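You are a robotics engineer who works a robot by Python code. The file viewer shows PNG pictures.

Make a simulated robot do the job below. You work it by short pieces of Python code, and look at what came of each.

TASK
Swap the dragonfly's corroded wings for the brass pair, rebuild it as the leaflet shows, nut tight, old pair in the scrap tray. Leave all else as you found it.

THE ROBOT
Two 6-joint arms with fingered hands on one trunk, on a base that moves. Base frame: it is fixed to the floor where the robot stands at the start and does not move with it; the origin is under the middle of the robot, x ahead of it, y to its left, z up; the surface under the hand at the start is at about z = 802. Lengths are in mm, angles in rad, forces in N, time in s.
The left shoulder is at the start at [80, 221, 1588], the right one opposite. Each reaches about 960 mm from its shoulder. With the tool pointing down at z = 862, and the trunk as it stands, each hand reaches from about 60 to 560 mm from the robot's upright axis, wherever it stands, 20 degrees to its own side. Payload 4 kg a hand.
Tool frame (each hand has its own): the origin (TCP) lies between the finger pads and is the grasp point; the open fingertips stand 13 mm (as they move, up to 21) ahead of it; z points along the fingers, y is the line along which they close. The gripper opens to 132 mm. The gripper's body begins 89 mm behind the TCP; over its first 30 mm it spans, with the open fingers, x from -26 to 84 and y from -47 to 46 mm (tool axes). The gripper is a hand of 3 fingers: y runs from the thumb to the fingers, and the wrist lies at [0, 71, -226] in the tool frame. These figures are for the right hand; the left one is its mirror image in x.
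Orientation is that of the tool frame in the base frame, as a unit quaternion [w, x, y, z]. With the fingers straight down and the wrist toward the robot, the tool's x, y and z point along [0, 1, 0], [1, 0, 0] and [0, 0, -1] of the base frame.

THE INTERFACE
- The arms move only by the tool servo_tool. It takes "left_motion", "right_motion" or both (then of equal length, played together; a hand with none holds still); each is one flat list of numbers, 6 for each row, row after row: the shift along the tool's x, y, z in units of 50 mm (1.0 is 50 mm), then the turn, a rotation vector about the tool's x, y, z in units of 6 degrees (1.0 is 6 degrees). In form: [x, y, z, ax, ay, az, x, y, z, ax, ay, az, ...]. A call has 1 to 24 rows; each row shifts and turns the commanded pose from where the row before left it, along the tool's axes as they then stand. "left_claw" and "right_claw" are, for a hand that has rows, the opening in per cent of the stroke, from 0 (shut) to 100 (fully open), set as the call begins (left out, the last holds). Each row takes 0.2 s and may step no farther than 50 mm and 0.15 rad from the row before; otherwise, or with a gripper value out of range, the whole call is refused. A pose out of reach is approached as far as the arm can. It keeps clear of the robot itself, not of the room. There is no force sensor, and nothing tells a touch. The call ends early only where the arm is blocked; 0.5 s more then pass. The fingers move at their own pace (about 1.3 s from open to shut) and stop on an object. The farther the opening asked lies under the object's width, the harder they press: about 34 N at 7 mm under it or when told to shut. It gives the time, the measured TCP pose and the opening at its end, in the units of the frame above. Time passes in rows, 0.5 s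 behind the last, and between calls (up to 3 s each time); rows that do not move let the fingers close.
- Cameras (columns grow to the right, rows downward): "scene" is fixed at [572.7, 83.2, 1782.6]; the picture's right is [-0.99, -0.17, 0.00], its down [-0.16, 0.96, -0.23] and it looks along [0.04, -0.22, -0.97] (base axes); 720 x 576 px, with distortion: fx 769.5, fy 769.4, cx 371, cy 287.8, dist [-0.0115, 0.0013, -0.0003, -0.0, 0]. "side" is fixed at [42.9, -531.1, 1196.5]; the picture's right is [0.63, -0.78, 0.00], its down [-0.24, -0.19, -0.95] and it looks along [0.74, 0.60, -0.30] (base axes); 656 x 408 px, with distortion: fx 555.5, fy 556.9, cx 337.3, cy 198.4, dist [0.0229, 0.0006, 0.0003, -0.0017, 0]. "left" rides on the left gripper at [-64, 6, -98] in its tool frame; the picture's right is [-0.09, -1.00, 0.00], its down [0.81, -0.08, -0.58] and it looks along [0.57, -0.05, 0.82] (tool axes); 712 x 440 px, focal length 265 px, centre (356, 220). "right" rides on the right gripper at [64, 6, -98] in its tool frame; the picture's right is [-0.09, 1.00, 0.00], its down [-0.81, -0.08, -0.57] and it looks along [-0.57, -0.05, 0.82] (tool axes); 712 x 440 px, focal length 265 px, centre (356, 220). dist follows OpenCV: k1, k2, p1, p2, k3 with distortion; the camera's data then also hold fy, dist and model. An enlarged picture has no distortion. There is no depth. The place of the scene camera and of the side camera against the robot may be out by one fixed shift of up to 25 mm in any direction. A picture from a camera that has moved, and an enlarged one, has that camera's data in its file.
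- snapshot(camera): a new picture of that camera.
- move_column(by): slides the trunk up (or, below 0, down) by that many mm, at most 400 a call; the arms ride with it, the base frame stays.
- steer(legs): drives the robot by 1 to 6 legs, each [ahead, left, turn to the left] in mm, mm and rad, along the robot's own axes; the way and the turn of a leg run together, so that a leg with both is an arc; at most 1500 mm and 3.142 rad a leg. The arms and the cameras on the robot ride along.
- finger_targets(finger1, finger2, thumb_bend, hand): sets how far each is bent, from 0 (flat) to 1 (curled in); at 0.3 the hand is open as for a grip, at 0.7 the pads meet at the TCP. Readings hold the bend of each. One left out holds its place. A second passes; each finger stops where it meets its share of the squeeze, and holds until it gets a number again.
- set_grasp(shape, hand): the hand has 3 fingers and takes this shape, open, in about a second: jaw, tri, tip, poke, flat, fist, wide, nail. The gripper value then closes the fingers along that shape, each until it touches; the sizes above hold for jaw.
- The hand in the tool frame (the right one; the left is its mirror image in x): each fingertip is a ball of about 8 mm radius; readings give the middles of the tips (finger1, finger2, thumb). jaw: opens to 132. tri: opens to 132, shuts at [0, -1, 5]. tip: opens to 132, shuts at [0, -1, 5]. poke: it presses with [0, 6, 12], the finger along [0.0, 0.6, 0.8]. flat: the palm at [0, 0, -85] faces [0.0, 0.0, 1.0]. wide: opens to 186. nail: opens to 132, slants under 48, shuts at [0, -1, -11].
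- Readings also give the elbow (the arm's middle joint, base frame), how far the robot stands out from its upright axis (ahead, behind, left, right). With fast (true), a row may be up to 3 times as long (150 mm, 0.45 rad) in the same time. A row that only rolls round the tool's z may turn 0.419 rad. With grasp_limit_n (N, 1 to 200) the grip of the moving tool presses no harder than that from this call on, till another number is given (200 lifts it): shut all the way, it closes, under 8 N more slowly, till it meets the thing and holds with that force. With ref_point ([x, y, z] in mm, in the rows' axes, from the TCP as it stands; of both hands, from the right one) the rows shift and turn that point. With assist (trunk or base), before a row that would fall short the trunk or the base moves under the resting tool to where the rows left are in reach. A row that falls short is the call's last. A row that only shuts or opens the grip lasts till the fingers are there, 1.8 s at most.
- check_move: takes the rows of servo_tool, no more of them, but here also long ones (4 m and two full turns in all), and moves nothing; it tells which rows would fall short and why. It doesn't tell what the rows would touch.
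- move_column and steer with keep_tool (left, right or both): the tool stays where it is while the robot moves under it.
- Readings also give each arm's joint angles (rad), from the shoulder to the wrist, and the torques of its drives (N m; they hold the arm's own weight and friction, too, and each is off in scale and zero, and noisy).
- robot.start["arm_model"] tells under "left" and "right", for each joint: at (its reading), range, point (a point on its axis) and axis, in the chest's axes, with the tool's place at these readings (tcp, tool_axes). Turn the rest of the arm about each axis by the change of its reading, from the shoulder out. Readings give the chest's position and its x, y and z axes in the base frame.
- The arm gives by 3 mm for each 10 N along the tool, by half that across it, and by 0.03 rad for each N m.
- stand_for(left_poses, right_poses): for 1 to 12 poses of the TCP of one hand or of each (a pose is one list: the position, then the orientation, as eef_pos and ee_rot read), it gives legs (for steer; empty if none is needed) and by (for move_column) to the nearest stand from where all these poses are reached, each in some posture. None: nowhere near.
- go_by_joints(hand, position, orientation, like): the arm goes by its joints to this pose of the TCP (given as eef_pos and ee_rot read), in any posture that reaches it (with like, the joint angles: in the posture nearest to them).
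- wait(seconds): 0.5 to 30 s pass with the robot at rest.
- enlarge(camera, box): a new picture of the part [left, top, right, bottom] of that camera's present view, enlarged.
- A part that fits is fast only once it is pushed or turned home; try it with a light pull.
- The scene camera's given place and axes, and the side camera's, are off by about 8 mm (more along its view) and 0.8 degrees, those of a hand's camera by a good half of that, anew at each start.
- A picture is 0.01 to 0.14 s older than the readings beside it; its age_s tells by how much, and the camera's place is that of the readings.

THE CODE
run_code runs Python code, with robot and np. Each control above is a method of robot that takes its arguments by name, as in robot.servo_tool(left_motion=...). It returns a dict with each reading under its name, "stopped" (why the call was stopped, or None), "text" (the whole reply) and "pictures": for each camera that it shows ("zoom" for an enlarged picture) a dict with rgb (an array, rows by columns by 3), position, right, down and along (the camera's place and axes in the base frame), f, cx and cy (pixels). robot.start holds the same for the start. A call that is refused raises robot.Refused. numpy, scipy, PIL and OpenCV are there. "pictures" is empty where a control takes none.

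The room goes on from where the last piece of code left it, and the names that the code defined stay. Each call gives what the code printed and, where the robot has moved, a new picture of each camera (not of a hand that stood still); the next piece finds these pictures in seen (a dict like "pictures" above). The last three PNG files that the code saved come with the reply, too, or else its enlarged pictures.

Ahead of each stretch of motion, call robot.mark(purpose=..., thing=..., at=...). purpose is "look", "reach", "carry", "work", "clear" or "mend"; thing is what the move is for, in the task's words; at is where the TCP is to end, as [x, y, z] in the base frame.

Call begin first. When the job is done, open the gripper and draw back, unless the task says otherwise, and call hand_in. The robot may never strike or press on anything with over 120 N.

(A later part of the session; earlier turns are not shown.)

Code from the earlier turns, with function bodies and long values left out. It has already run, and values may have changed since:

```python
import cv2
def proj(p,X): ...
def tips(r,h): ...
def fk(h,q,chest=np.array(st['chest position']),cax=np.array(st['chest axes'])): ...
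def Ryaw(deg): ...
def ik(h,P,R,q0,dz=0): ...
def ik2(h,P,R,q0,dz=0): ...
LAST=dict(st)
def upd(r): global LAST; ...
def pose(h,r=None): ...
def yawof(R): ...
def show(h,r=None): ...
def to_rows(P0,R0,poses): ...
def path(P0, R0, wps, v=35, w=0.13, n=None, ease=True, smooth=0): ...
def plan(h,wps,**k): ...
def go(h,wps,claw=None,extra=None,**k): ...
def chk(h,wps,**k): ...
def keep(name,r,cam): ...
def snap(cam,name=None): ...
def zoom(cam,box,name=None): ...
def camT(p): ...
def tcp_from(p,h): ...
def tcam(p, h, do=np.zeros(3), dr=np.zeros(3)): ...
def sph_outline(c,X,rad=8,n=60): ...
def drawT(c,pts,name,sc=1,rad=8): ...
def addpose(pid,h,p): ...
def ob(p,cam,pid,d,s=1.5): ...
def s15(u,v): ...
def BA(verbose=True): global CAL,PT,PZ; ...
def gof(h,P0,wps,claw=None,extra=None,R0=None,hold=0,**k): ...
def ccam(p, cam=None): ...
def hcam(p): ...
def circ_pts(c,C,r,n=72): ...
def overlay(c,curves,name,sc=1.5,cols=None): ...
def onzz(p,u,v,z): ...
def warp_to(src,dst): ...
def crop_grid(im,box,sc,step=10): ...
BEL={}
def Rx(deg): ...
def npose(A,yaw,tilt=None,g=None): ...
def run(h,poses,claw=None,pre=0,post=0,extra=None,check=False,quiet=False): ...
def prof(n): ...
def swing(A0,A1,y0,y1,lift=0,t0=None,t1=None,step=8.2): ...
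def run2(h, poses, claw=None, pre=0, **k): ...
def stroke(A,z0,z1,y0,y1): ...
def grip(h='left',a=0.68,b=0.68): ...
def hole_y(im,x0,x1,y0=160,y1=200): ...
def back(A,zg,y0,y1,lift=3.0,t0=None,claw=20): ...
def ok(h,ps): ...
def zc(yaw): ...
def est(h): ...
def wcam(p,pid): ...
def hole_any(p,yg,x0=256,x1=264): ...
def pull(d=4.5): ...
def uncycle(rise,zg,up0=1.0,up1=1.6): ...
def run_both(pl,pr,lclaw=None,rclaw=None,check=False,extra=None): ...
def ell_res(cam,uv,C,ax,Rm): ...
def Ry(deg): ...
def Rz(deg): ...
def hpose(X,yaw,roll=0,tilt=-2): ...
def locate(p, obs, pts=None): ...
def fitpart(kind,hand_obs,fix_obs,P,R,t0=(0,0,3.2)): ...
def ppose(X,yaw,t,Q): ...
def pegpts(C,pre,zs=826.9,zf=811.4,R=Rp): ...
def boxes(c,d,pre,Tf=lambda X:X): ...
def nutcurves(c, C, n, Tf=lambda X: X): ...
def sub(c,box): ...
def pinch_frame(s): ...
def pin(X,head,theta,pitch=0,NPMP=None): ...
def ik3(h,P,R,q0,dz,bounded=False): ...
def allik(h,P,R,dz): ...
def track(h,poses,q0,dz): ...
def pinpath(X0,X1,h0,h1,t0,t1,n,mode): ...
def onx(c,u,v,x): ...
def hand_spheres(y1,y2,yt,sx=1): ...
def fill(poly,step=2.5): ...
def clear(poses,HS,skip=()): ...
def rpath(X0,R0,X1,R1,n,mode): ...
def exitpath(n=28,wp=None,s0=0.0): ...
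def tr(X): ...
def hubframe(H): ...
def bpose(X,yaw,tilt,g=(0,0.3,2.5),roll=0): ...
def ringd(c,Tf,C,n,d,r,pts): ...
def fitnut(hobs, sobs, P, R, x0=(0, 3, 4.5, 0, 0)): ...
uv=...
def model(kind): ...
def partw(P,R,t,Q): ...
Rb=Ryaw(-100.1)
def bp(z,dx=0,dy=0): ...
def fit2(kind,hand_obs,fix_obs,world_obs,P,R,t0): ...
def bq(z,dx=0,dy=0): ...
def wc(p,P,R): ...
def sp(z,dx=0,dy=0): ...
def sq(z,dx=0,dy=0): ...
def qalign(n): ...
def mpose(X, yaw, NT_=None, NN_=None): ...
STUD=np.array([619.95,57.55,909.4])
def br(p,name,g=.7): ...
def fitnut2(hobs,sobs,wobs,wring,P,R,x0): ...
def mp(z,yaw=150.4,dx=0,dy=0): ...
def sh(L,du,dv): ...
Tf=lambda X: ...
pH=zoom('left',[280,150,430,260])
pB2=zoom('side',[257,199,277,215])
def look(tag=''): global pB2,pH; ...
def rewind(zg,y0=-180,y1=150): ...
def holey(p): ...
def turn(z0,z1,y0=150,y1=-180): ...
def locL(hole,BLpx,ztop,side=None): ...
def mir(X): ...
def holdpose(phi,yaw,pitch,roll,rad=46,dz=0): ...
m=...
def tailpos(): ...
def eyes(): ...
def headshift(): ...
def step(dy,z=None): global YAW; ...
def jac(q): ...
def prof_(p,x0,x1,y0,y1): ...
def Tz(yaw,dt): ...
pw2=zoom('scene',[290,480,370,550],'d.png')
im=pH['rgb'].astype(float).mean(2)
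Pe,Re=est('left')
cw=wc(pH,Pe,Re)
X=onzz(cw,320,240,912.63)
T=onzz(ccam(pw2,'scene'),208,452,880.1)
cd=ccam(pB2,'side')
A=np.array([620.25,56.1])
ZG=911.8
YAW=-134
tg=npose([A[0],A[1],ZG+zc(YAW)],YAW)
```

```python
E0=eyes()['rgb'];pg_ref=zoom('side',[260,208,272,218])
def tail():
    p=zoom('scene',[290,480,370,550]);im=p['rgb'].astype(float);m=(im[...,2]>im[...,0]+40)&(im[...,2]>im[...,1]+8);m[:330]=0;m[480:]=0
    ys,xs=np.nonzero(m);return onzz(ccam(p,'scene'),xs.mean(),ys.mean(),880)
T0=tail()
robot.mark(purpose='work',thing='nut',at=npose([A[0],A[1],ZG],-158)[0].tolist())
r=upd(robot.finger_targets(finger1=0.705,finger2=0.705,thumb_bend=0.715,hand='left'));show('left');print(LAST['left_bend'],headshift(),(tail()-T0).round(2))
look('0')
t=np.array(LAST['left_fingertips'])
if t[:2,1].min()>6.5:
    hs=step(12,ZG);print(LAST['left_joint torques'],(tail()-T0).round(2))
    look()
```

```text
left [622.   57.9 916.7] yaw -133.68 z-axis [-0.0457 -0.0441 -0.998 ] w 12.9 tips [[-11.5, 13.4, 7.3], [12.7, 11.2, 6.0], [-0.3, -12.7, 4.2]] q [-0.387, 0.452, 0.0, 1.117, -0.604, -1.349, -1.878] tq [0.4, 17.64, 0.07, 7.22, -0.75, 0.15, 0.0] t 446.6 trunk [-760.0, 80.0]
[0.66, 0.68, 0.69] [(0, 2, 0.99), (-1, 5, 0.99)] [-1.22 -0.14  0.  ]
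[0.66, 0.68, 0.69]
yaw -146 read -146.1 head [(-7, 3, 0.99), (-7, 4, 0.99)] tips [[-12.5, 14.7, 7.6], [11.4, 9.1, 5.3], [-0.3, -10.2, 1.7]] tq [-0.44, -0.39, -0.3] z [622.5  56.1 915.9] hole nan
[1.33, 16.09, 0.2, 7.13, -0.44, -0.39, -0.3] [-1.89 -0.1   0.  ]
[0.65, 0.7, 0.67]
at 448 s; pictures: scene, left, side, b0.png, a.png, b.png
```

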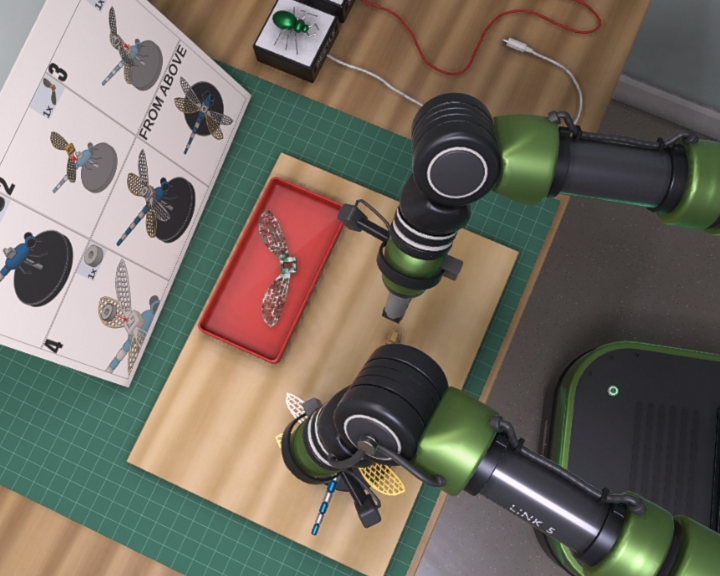

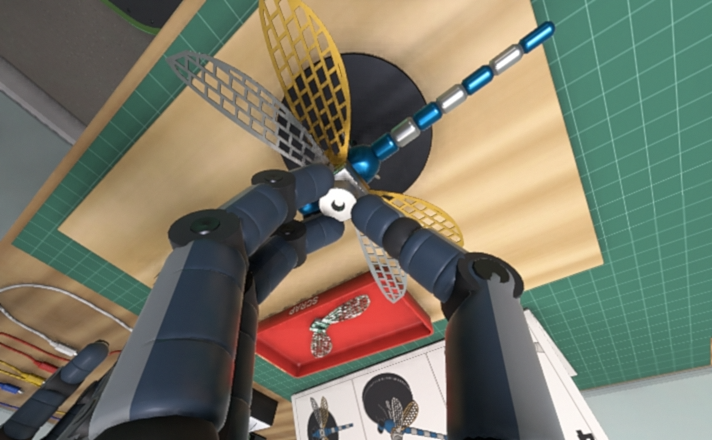

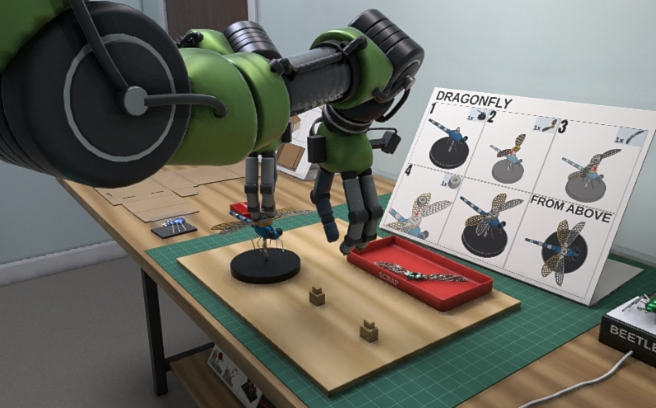

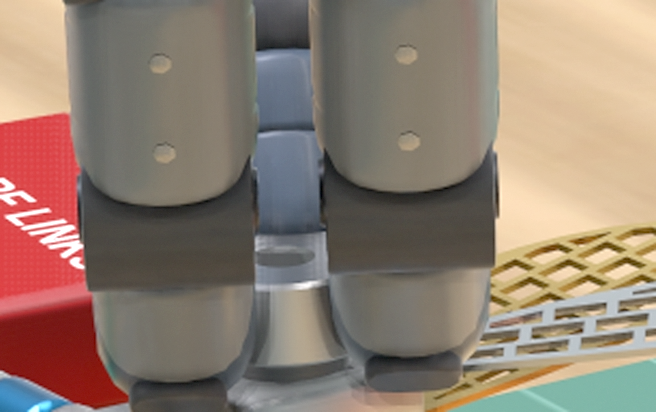

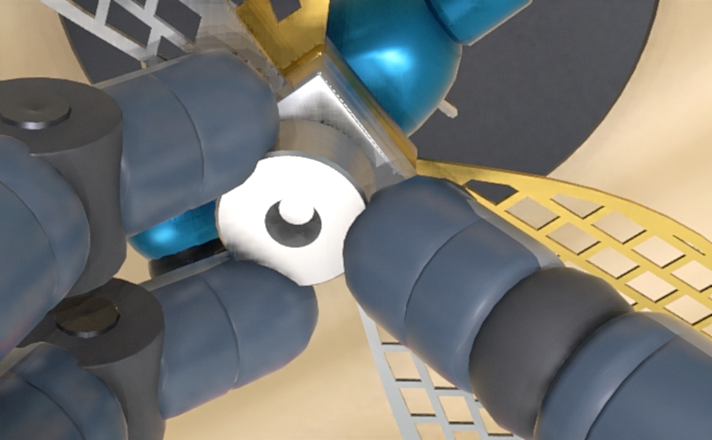

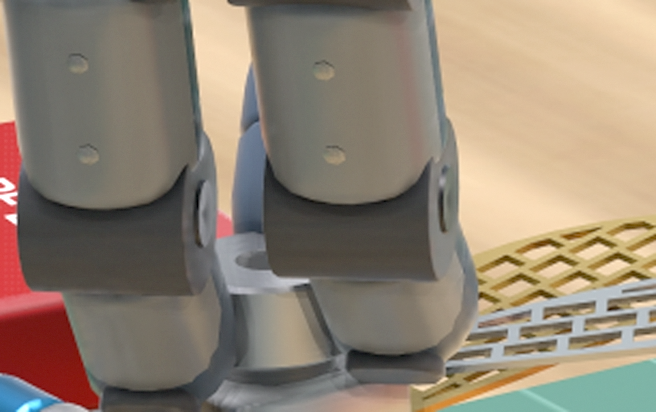

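```python
P,R=BEL['left']
END_L=npose([575,215,985],-146)
robot.mark(purpose='clear',thing='nut',at=END_L[0].tolist())
r=run('left',[(P+[0,0,2],R),(P+[0,0,6],R),(P+[0,0,14],R),(P+[0,0,26],R)],claw=22,pre=2)
pB2=zoom('side',[257,199,277,215]);br(pB2,'b.png');pH=zoom('left',[280,120,430,230]);br(pH,'a.png');print(headshift(),(tail()-T0).round(2))
pz=zoom('side',[210,190,330,285],'c.png')
```

```text
left [624.5  57.  941.2] yaw -146.10 z-axis [-0.05   -0.03   -0.9983] w 29.6 tips [[-11.6, 23.0, 4.9], [11.6, 22.4, 5.1], [0.5, -24.3, 3.6]] q [-0.379, 0.415, 0.0, 1.248, -0.538, -1.307, -2.122] tq [1.05, 18.79, 0.19, 7.77, -0.4, 0.28, -0.06] t 451.2 trunk [-760.0, 80.0]
   belief [622.5  57.6 942.1] err [ 2.  -0.6 -0.9]
[(-16, 5, 0.98), (-17, 7, 0.95)] [-2.59  0.4   0.  ]
at 451 s; pictures: scene, left, side, b.png, a.png, c.png
```

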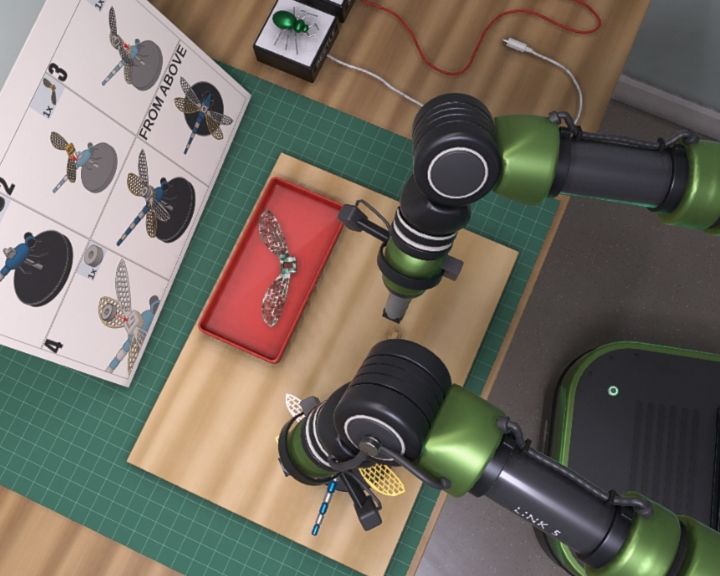

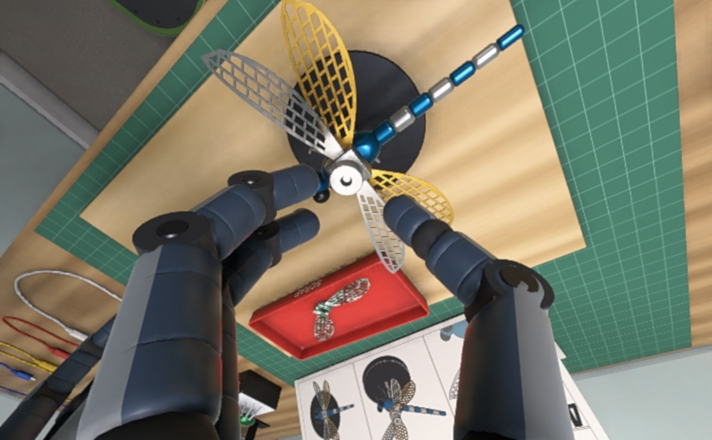

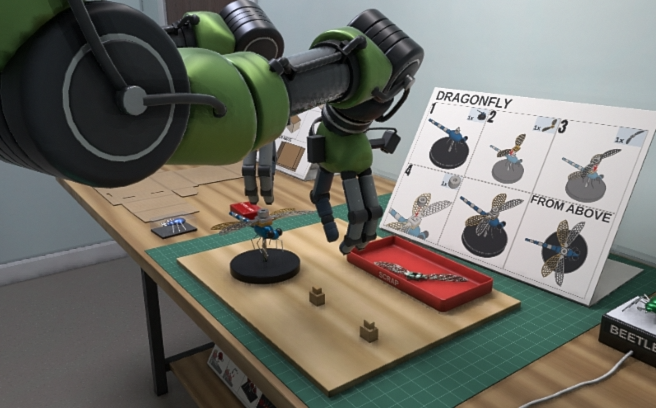

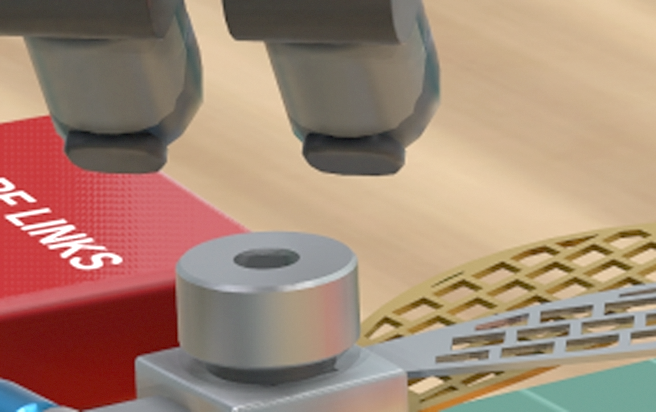

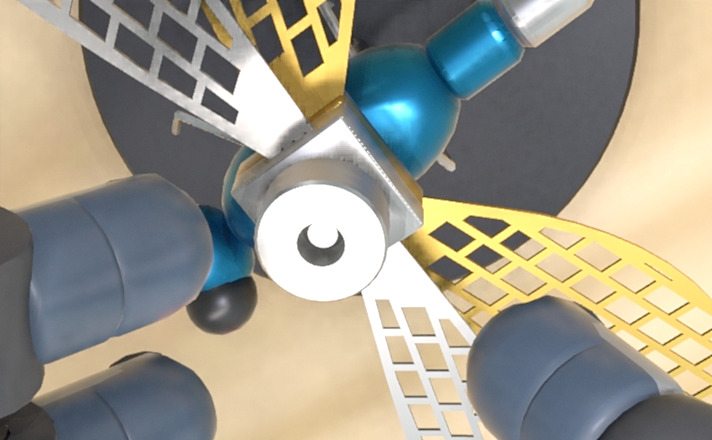

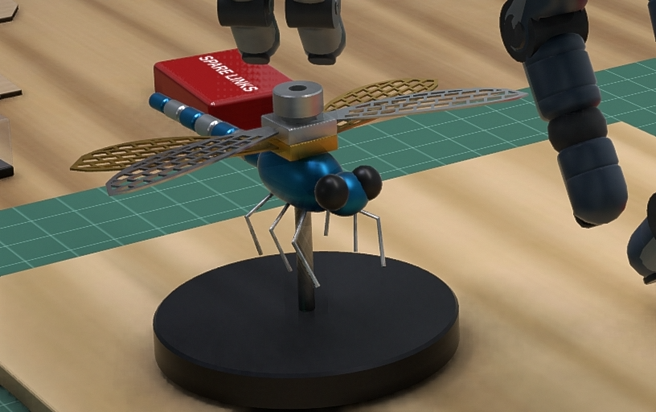

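```python
import inspect
print(BEL['left'][0], BEL['right'][0])
print(END_L[0])
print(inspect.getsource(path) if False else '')
ps=path(*BEL['left'],[(BEL['left'][0]+np.array([0,10,25.]),BEL['left'][1]),END_L],v=25,smooth=1)
print(len(ps))
for p in ps: print(np.round(p[0],1))
print(ok('left',ps))
```

```text
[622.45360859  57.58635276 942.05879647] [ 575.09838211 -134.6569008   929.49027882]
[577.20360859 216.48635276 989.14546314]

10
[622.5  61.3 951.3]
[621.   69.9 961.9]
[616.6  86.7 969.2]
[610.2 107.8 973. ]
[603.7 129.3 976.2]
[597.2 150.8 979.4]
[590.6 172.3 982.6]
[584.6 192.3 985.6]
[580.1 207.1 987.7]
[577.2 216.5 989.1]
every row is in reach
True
at 451 s; pictures: scene, side
```

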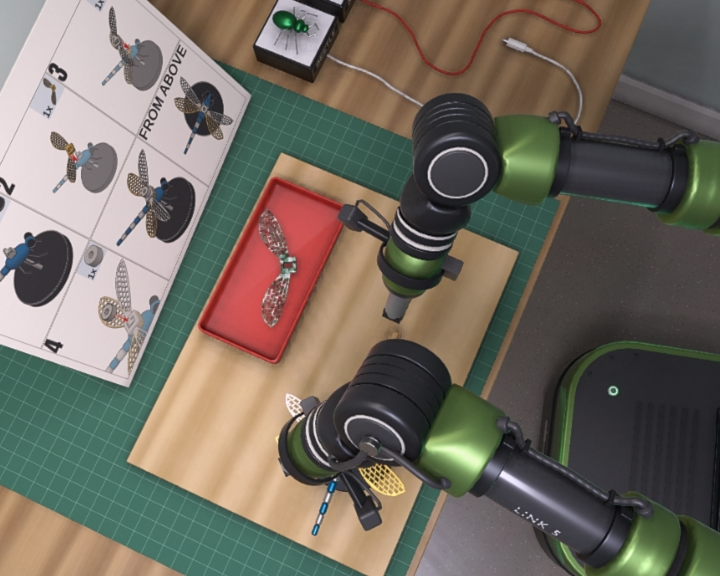

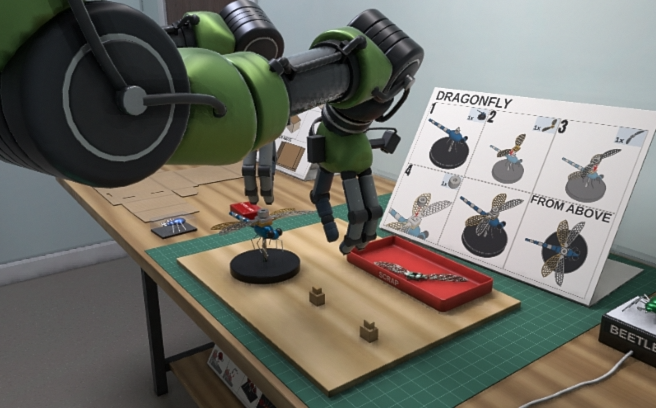

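```python
robot.mark(purpose='clear',thing='nut',at=[float(x) for x in ps[-1][0]])
r=run('left',ps,claw=40)
try:
    print(r['text'][:900])
except Exception as e:
    print(r)
```

```text
left [576.4 215.  988.8] yaw -146.00 z-axis [-0.05   -0.0301 -0.9983] w 52.3 tips [[-12.0, 33.6, 4.5], [11.6, 34.4, 5.1], [0.0, -34.6, 3.6]] q [-0.084, 0.201, 0.0, 1.696, -0.391, -1.386, -2.494] tq [0.76, 13.65, 0.15, 7.88, -0.31, 0.35, -0.09] t 453.7 trunk [-760.0, 80.0]
   belief [577.2 216.5 989.1] err [-0.8 -1.5 -0.3]
clock: 453.7
left_eef_pos: [576.4, 215.0, 988.8]
left_ee_rot: [0.025, 0.882, -0.469, -0.015]
left_width: 52.3
left_shape: tip
left_bend: [0.54, 0.54, 0.54]
left_fingertips: [[-12.0, 33.6, 4.5], [11.6, 34.4, 5.1], [0.0, -34.6, 3.6]]
left_joint angles: [-0.084, 0.201, 0.0, 1.696, -0.391, -1.386, -2.494]
left_joint torques: [0.76, 13.65, 0.15, 7.88, -0.31, 0.35, -0.09]
left_elbow: [189.8, 212.6, 1146.5]
right_eef_pos: [574.3, -133.5, 929.7]
right_ee_rot: [0.017, 0.99, -0.14, -0.003]
right_width: 28.2
right_shape: jaw
right_bend: [0.62, 0.62, 0.61]
right_fingertips: [[12.4, 21.5, 4.8], [-12.3, 21.2, 5.7], [-0.3, -22.7, 3.7]]
right_joint angles: [-0.056, 0.253, 0.0, 1.445, 0.627, -1.468, 1.911]
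right_joint torques: [-1.22, 13.58, 0.37, 7.22, 0.32, 0.24, -0.04]
right_elbow: [210.0, -214.9, 1155.5]
left joints allow a turn about the tool's z of: [0.349, -1.222]
trunk travel left (down, up): [-7
at 454 s; pictures: scene, left, side
```

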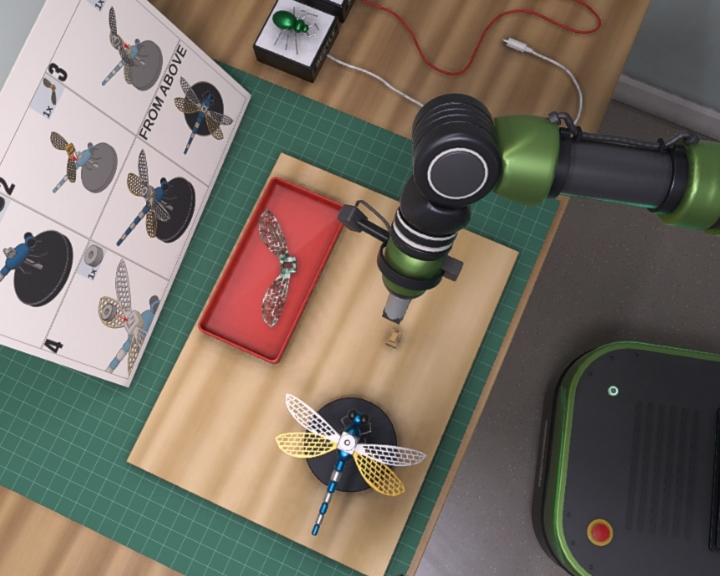

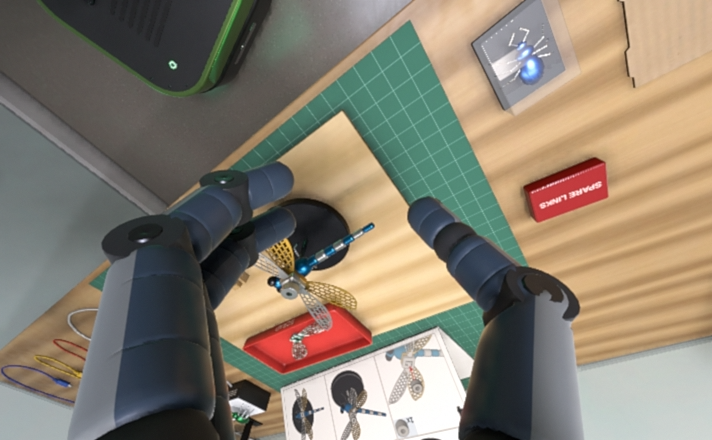

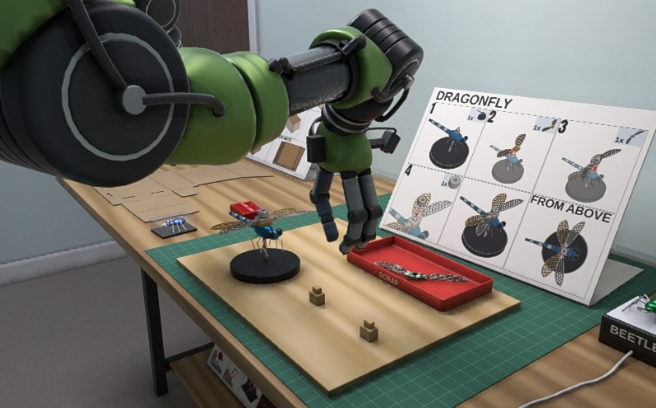

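```python
zoom('scene',[260,380,440,540],'f1.png')
zoom('side',[210,190,330,285],'f2.png')
zoom('side',[450,170,620,300],'f3.png')
```

```text
at 454 s; pictures: f1.png, f2.png, f3.png
```

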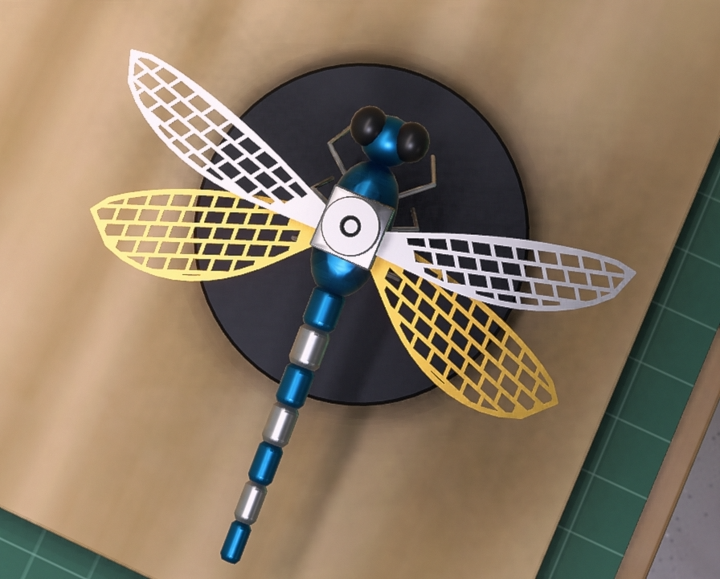

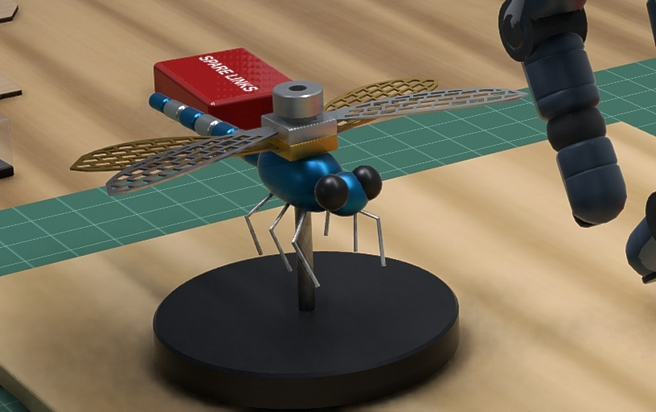

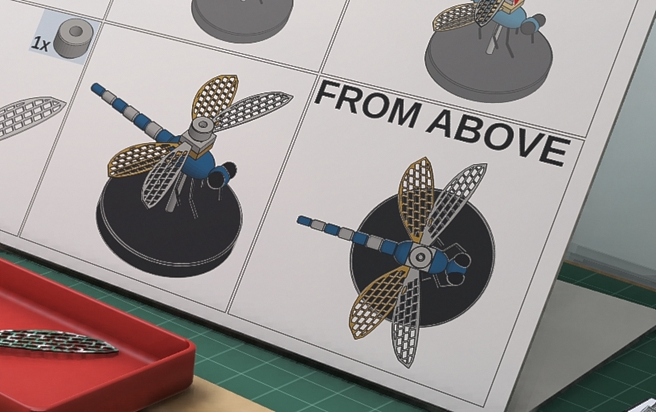

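```python
from PIL import Image
zoom('side',[245,200,285,232],'g1.png')
zoom('scene',[180,165,380,375],'g2.png')
a=robot.start['pictures']['scene']['rgb']; b=seen['scene']['rgb']
Image.fromarray(np.hstack([np.asarray(a,dtype=np.uint8),np.asarray(b,dtype=np.uint8)])).save('g3.png')
```

```text
at 454 s; pictures: g1.png, g2.png, g3.png
```

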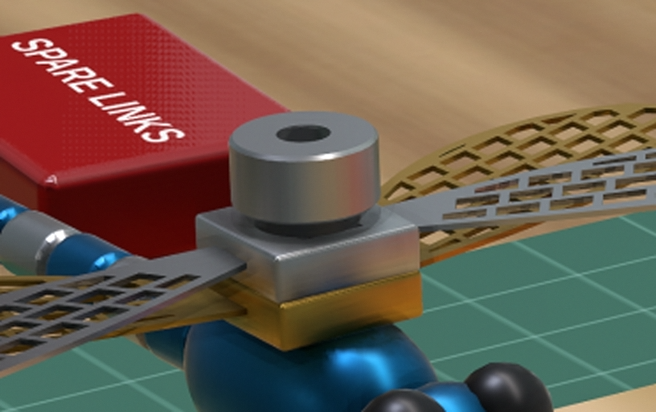

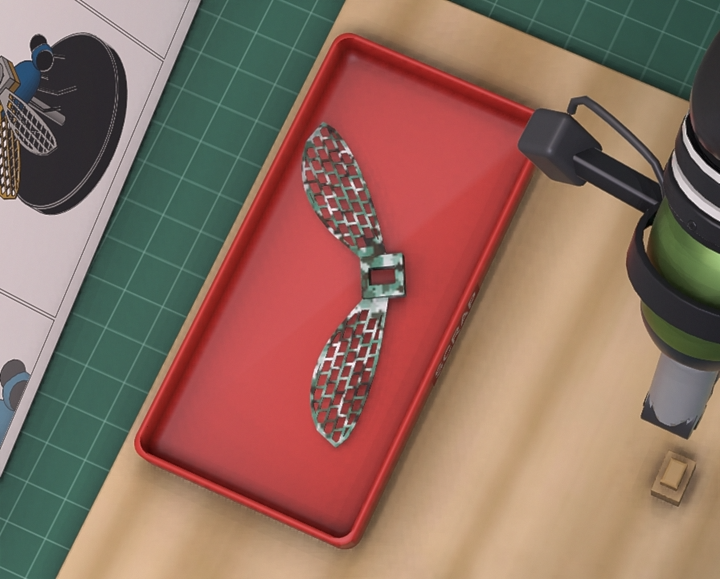

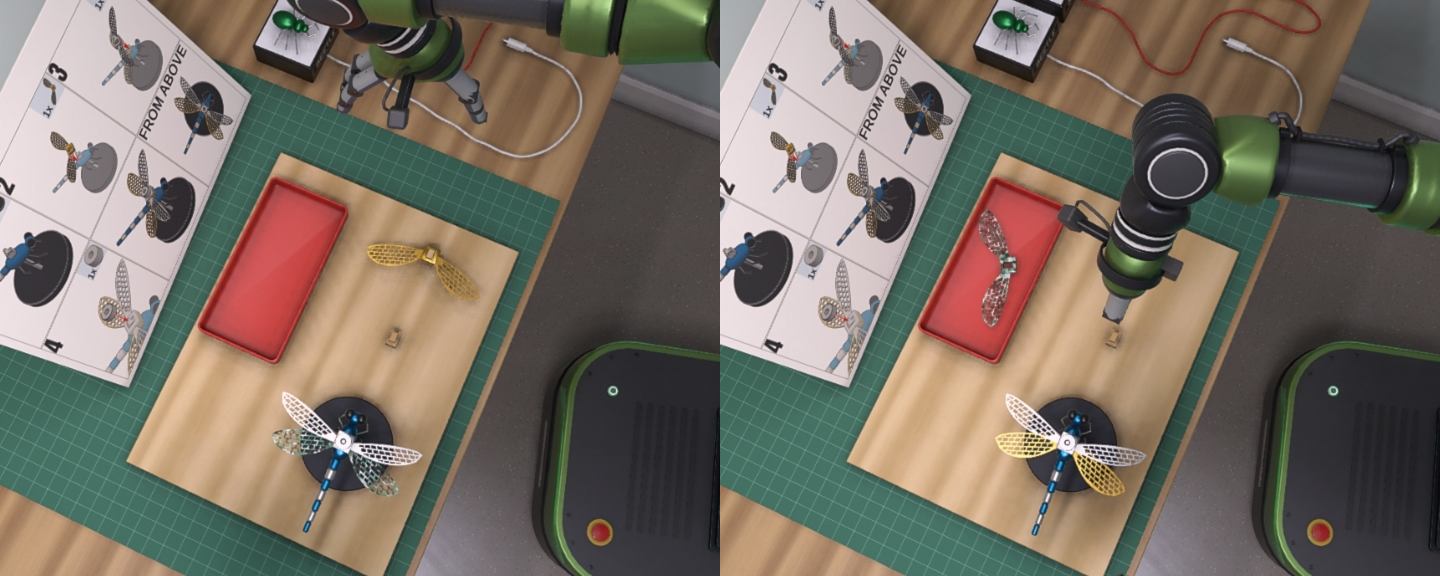

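Request:
hand_in()

```text
Handed in.
```

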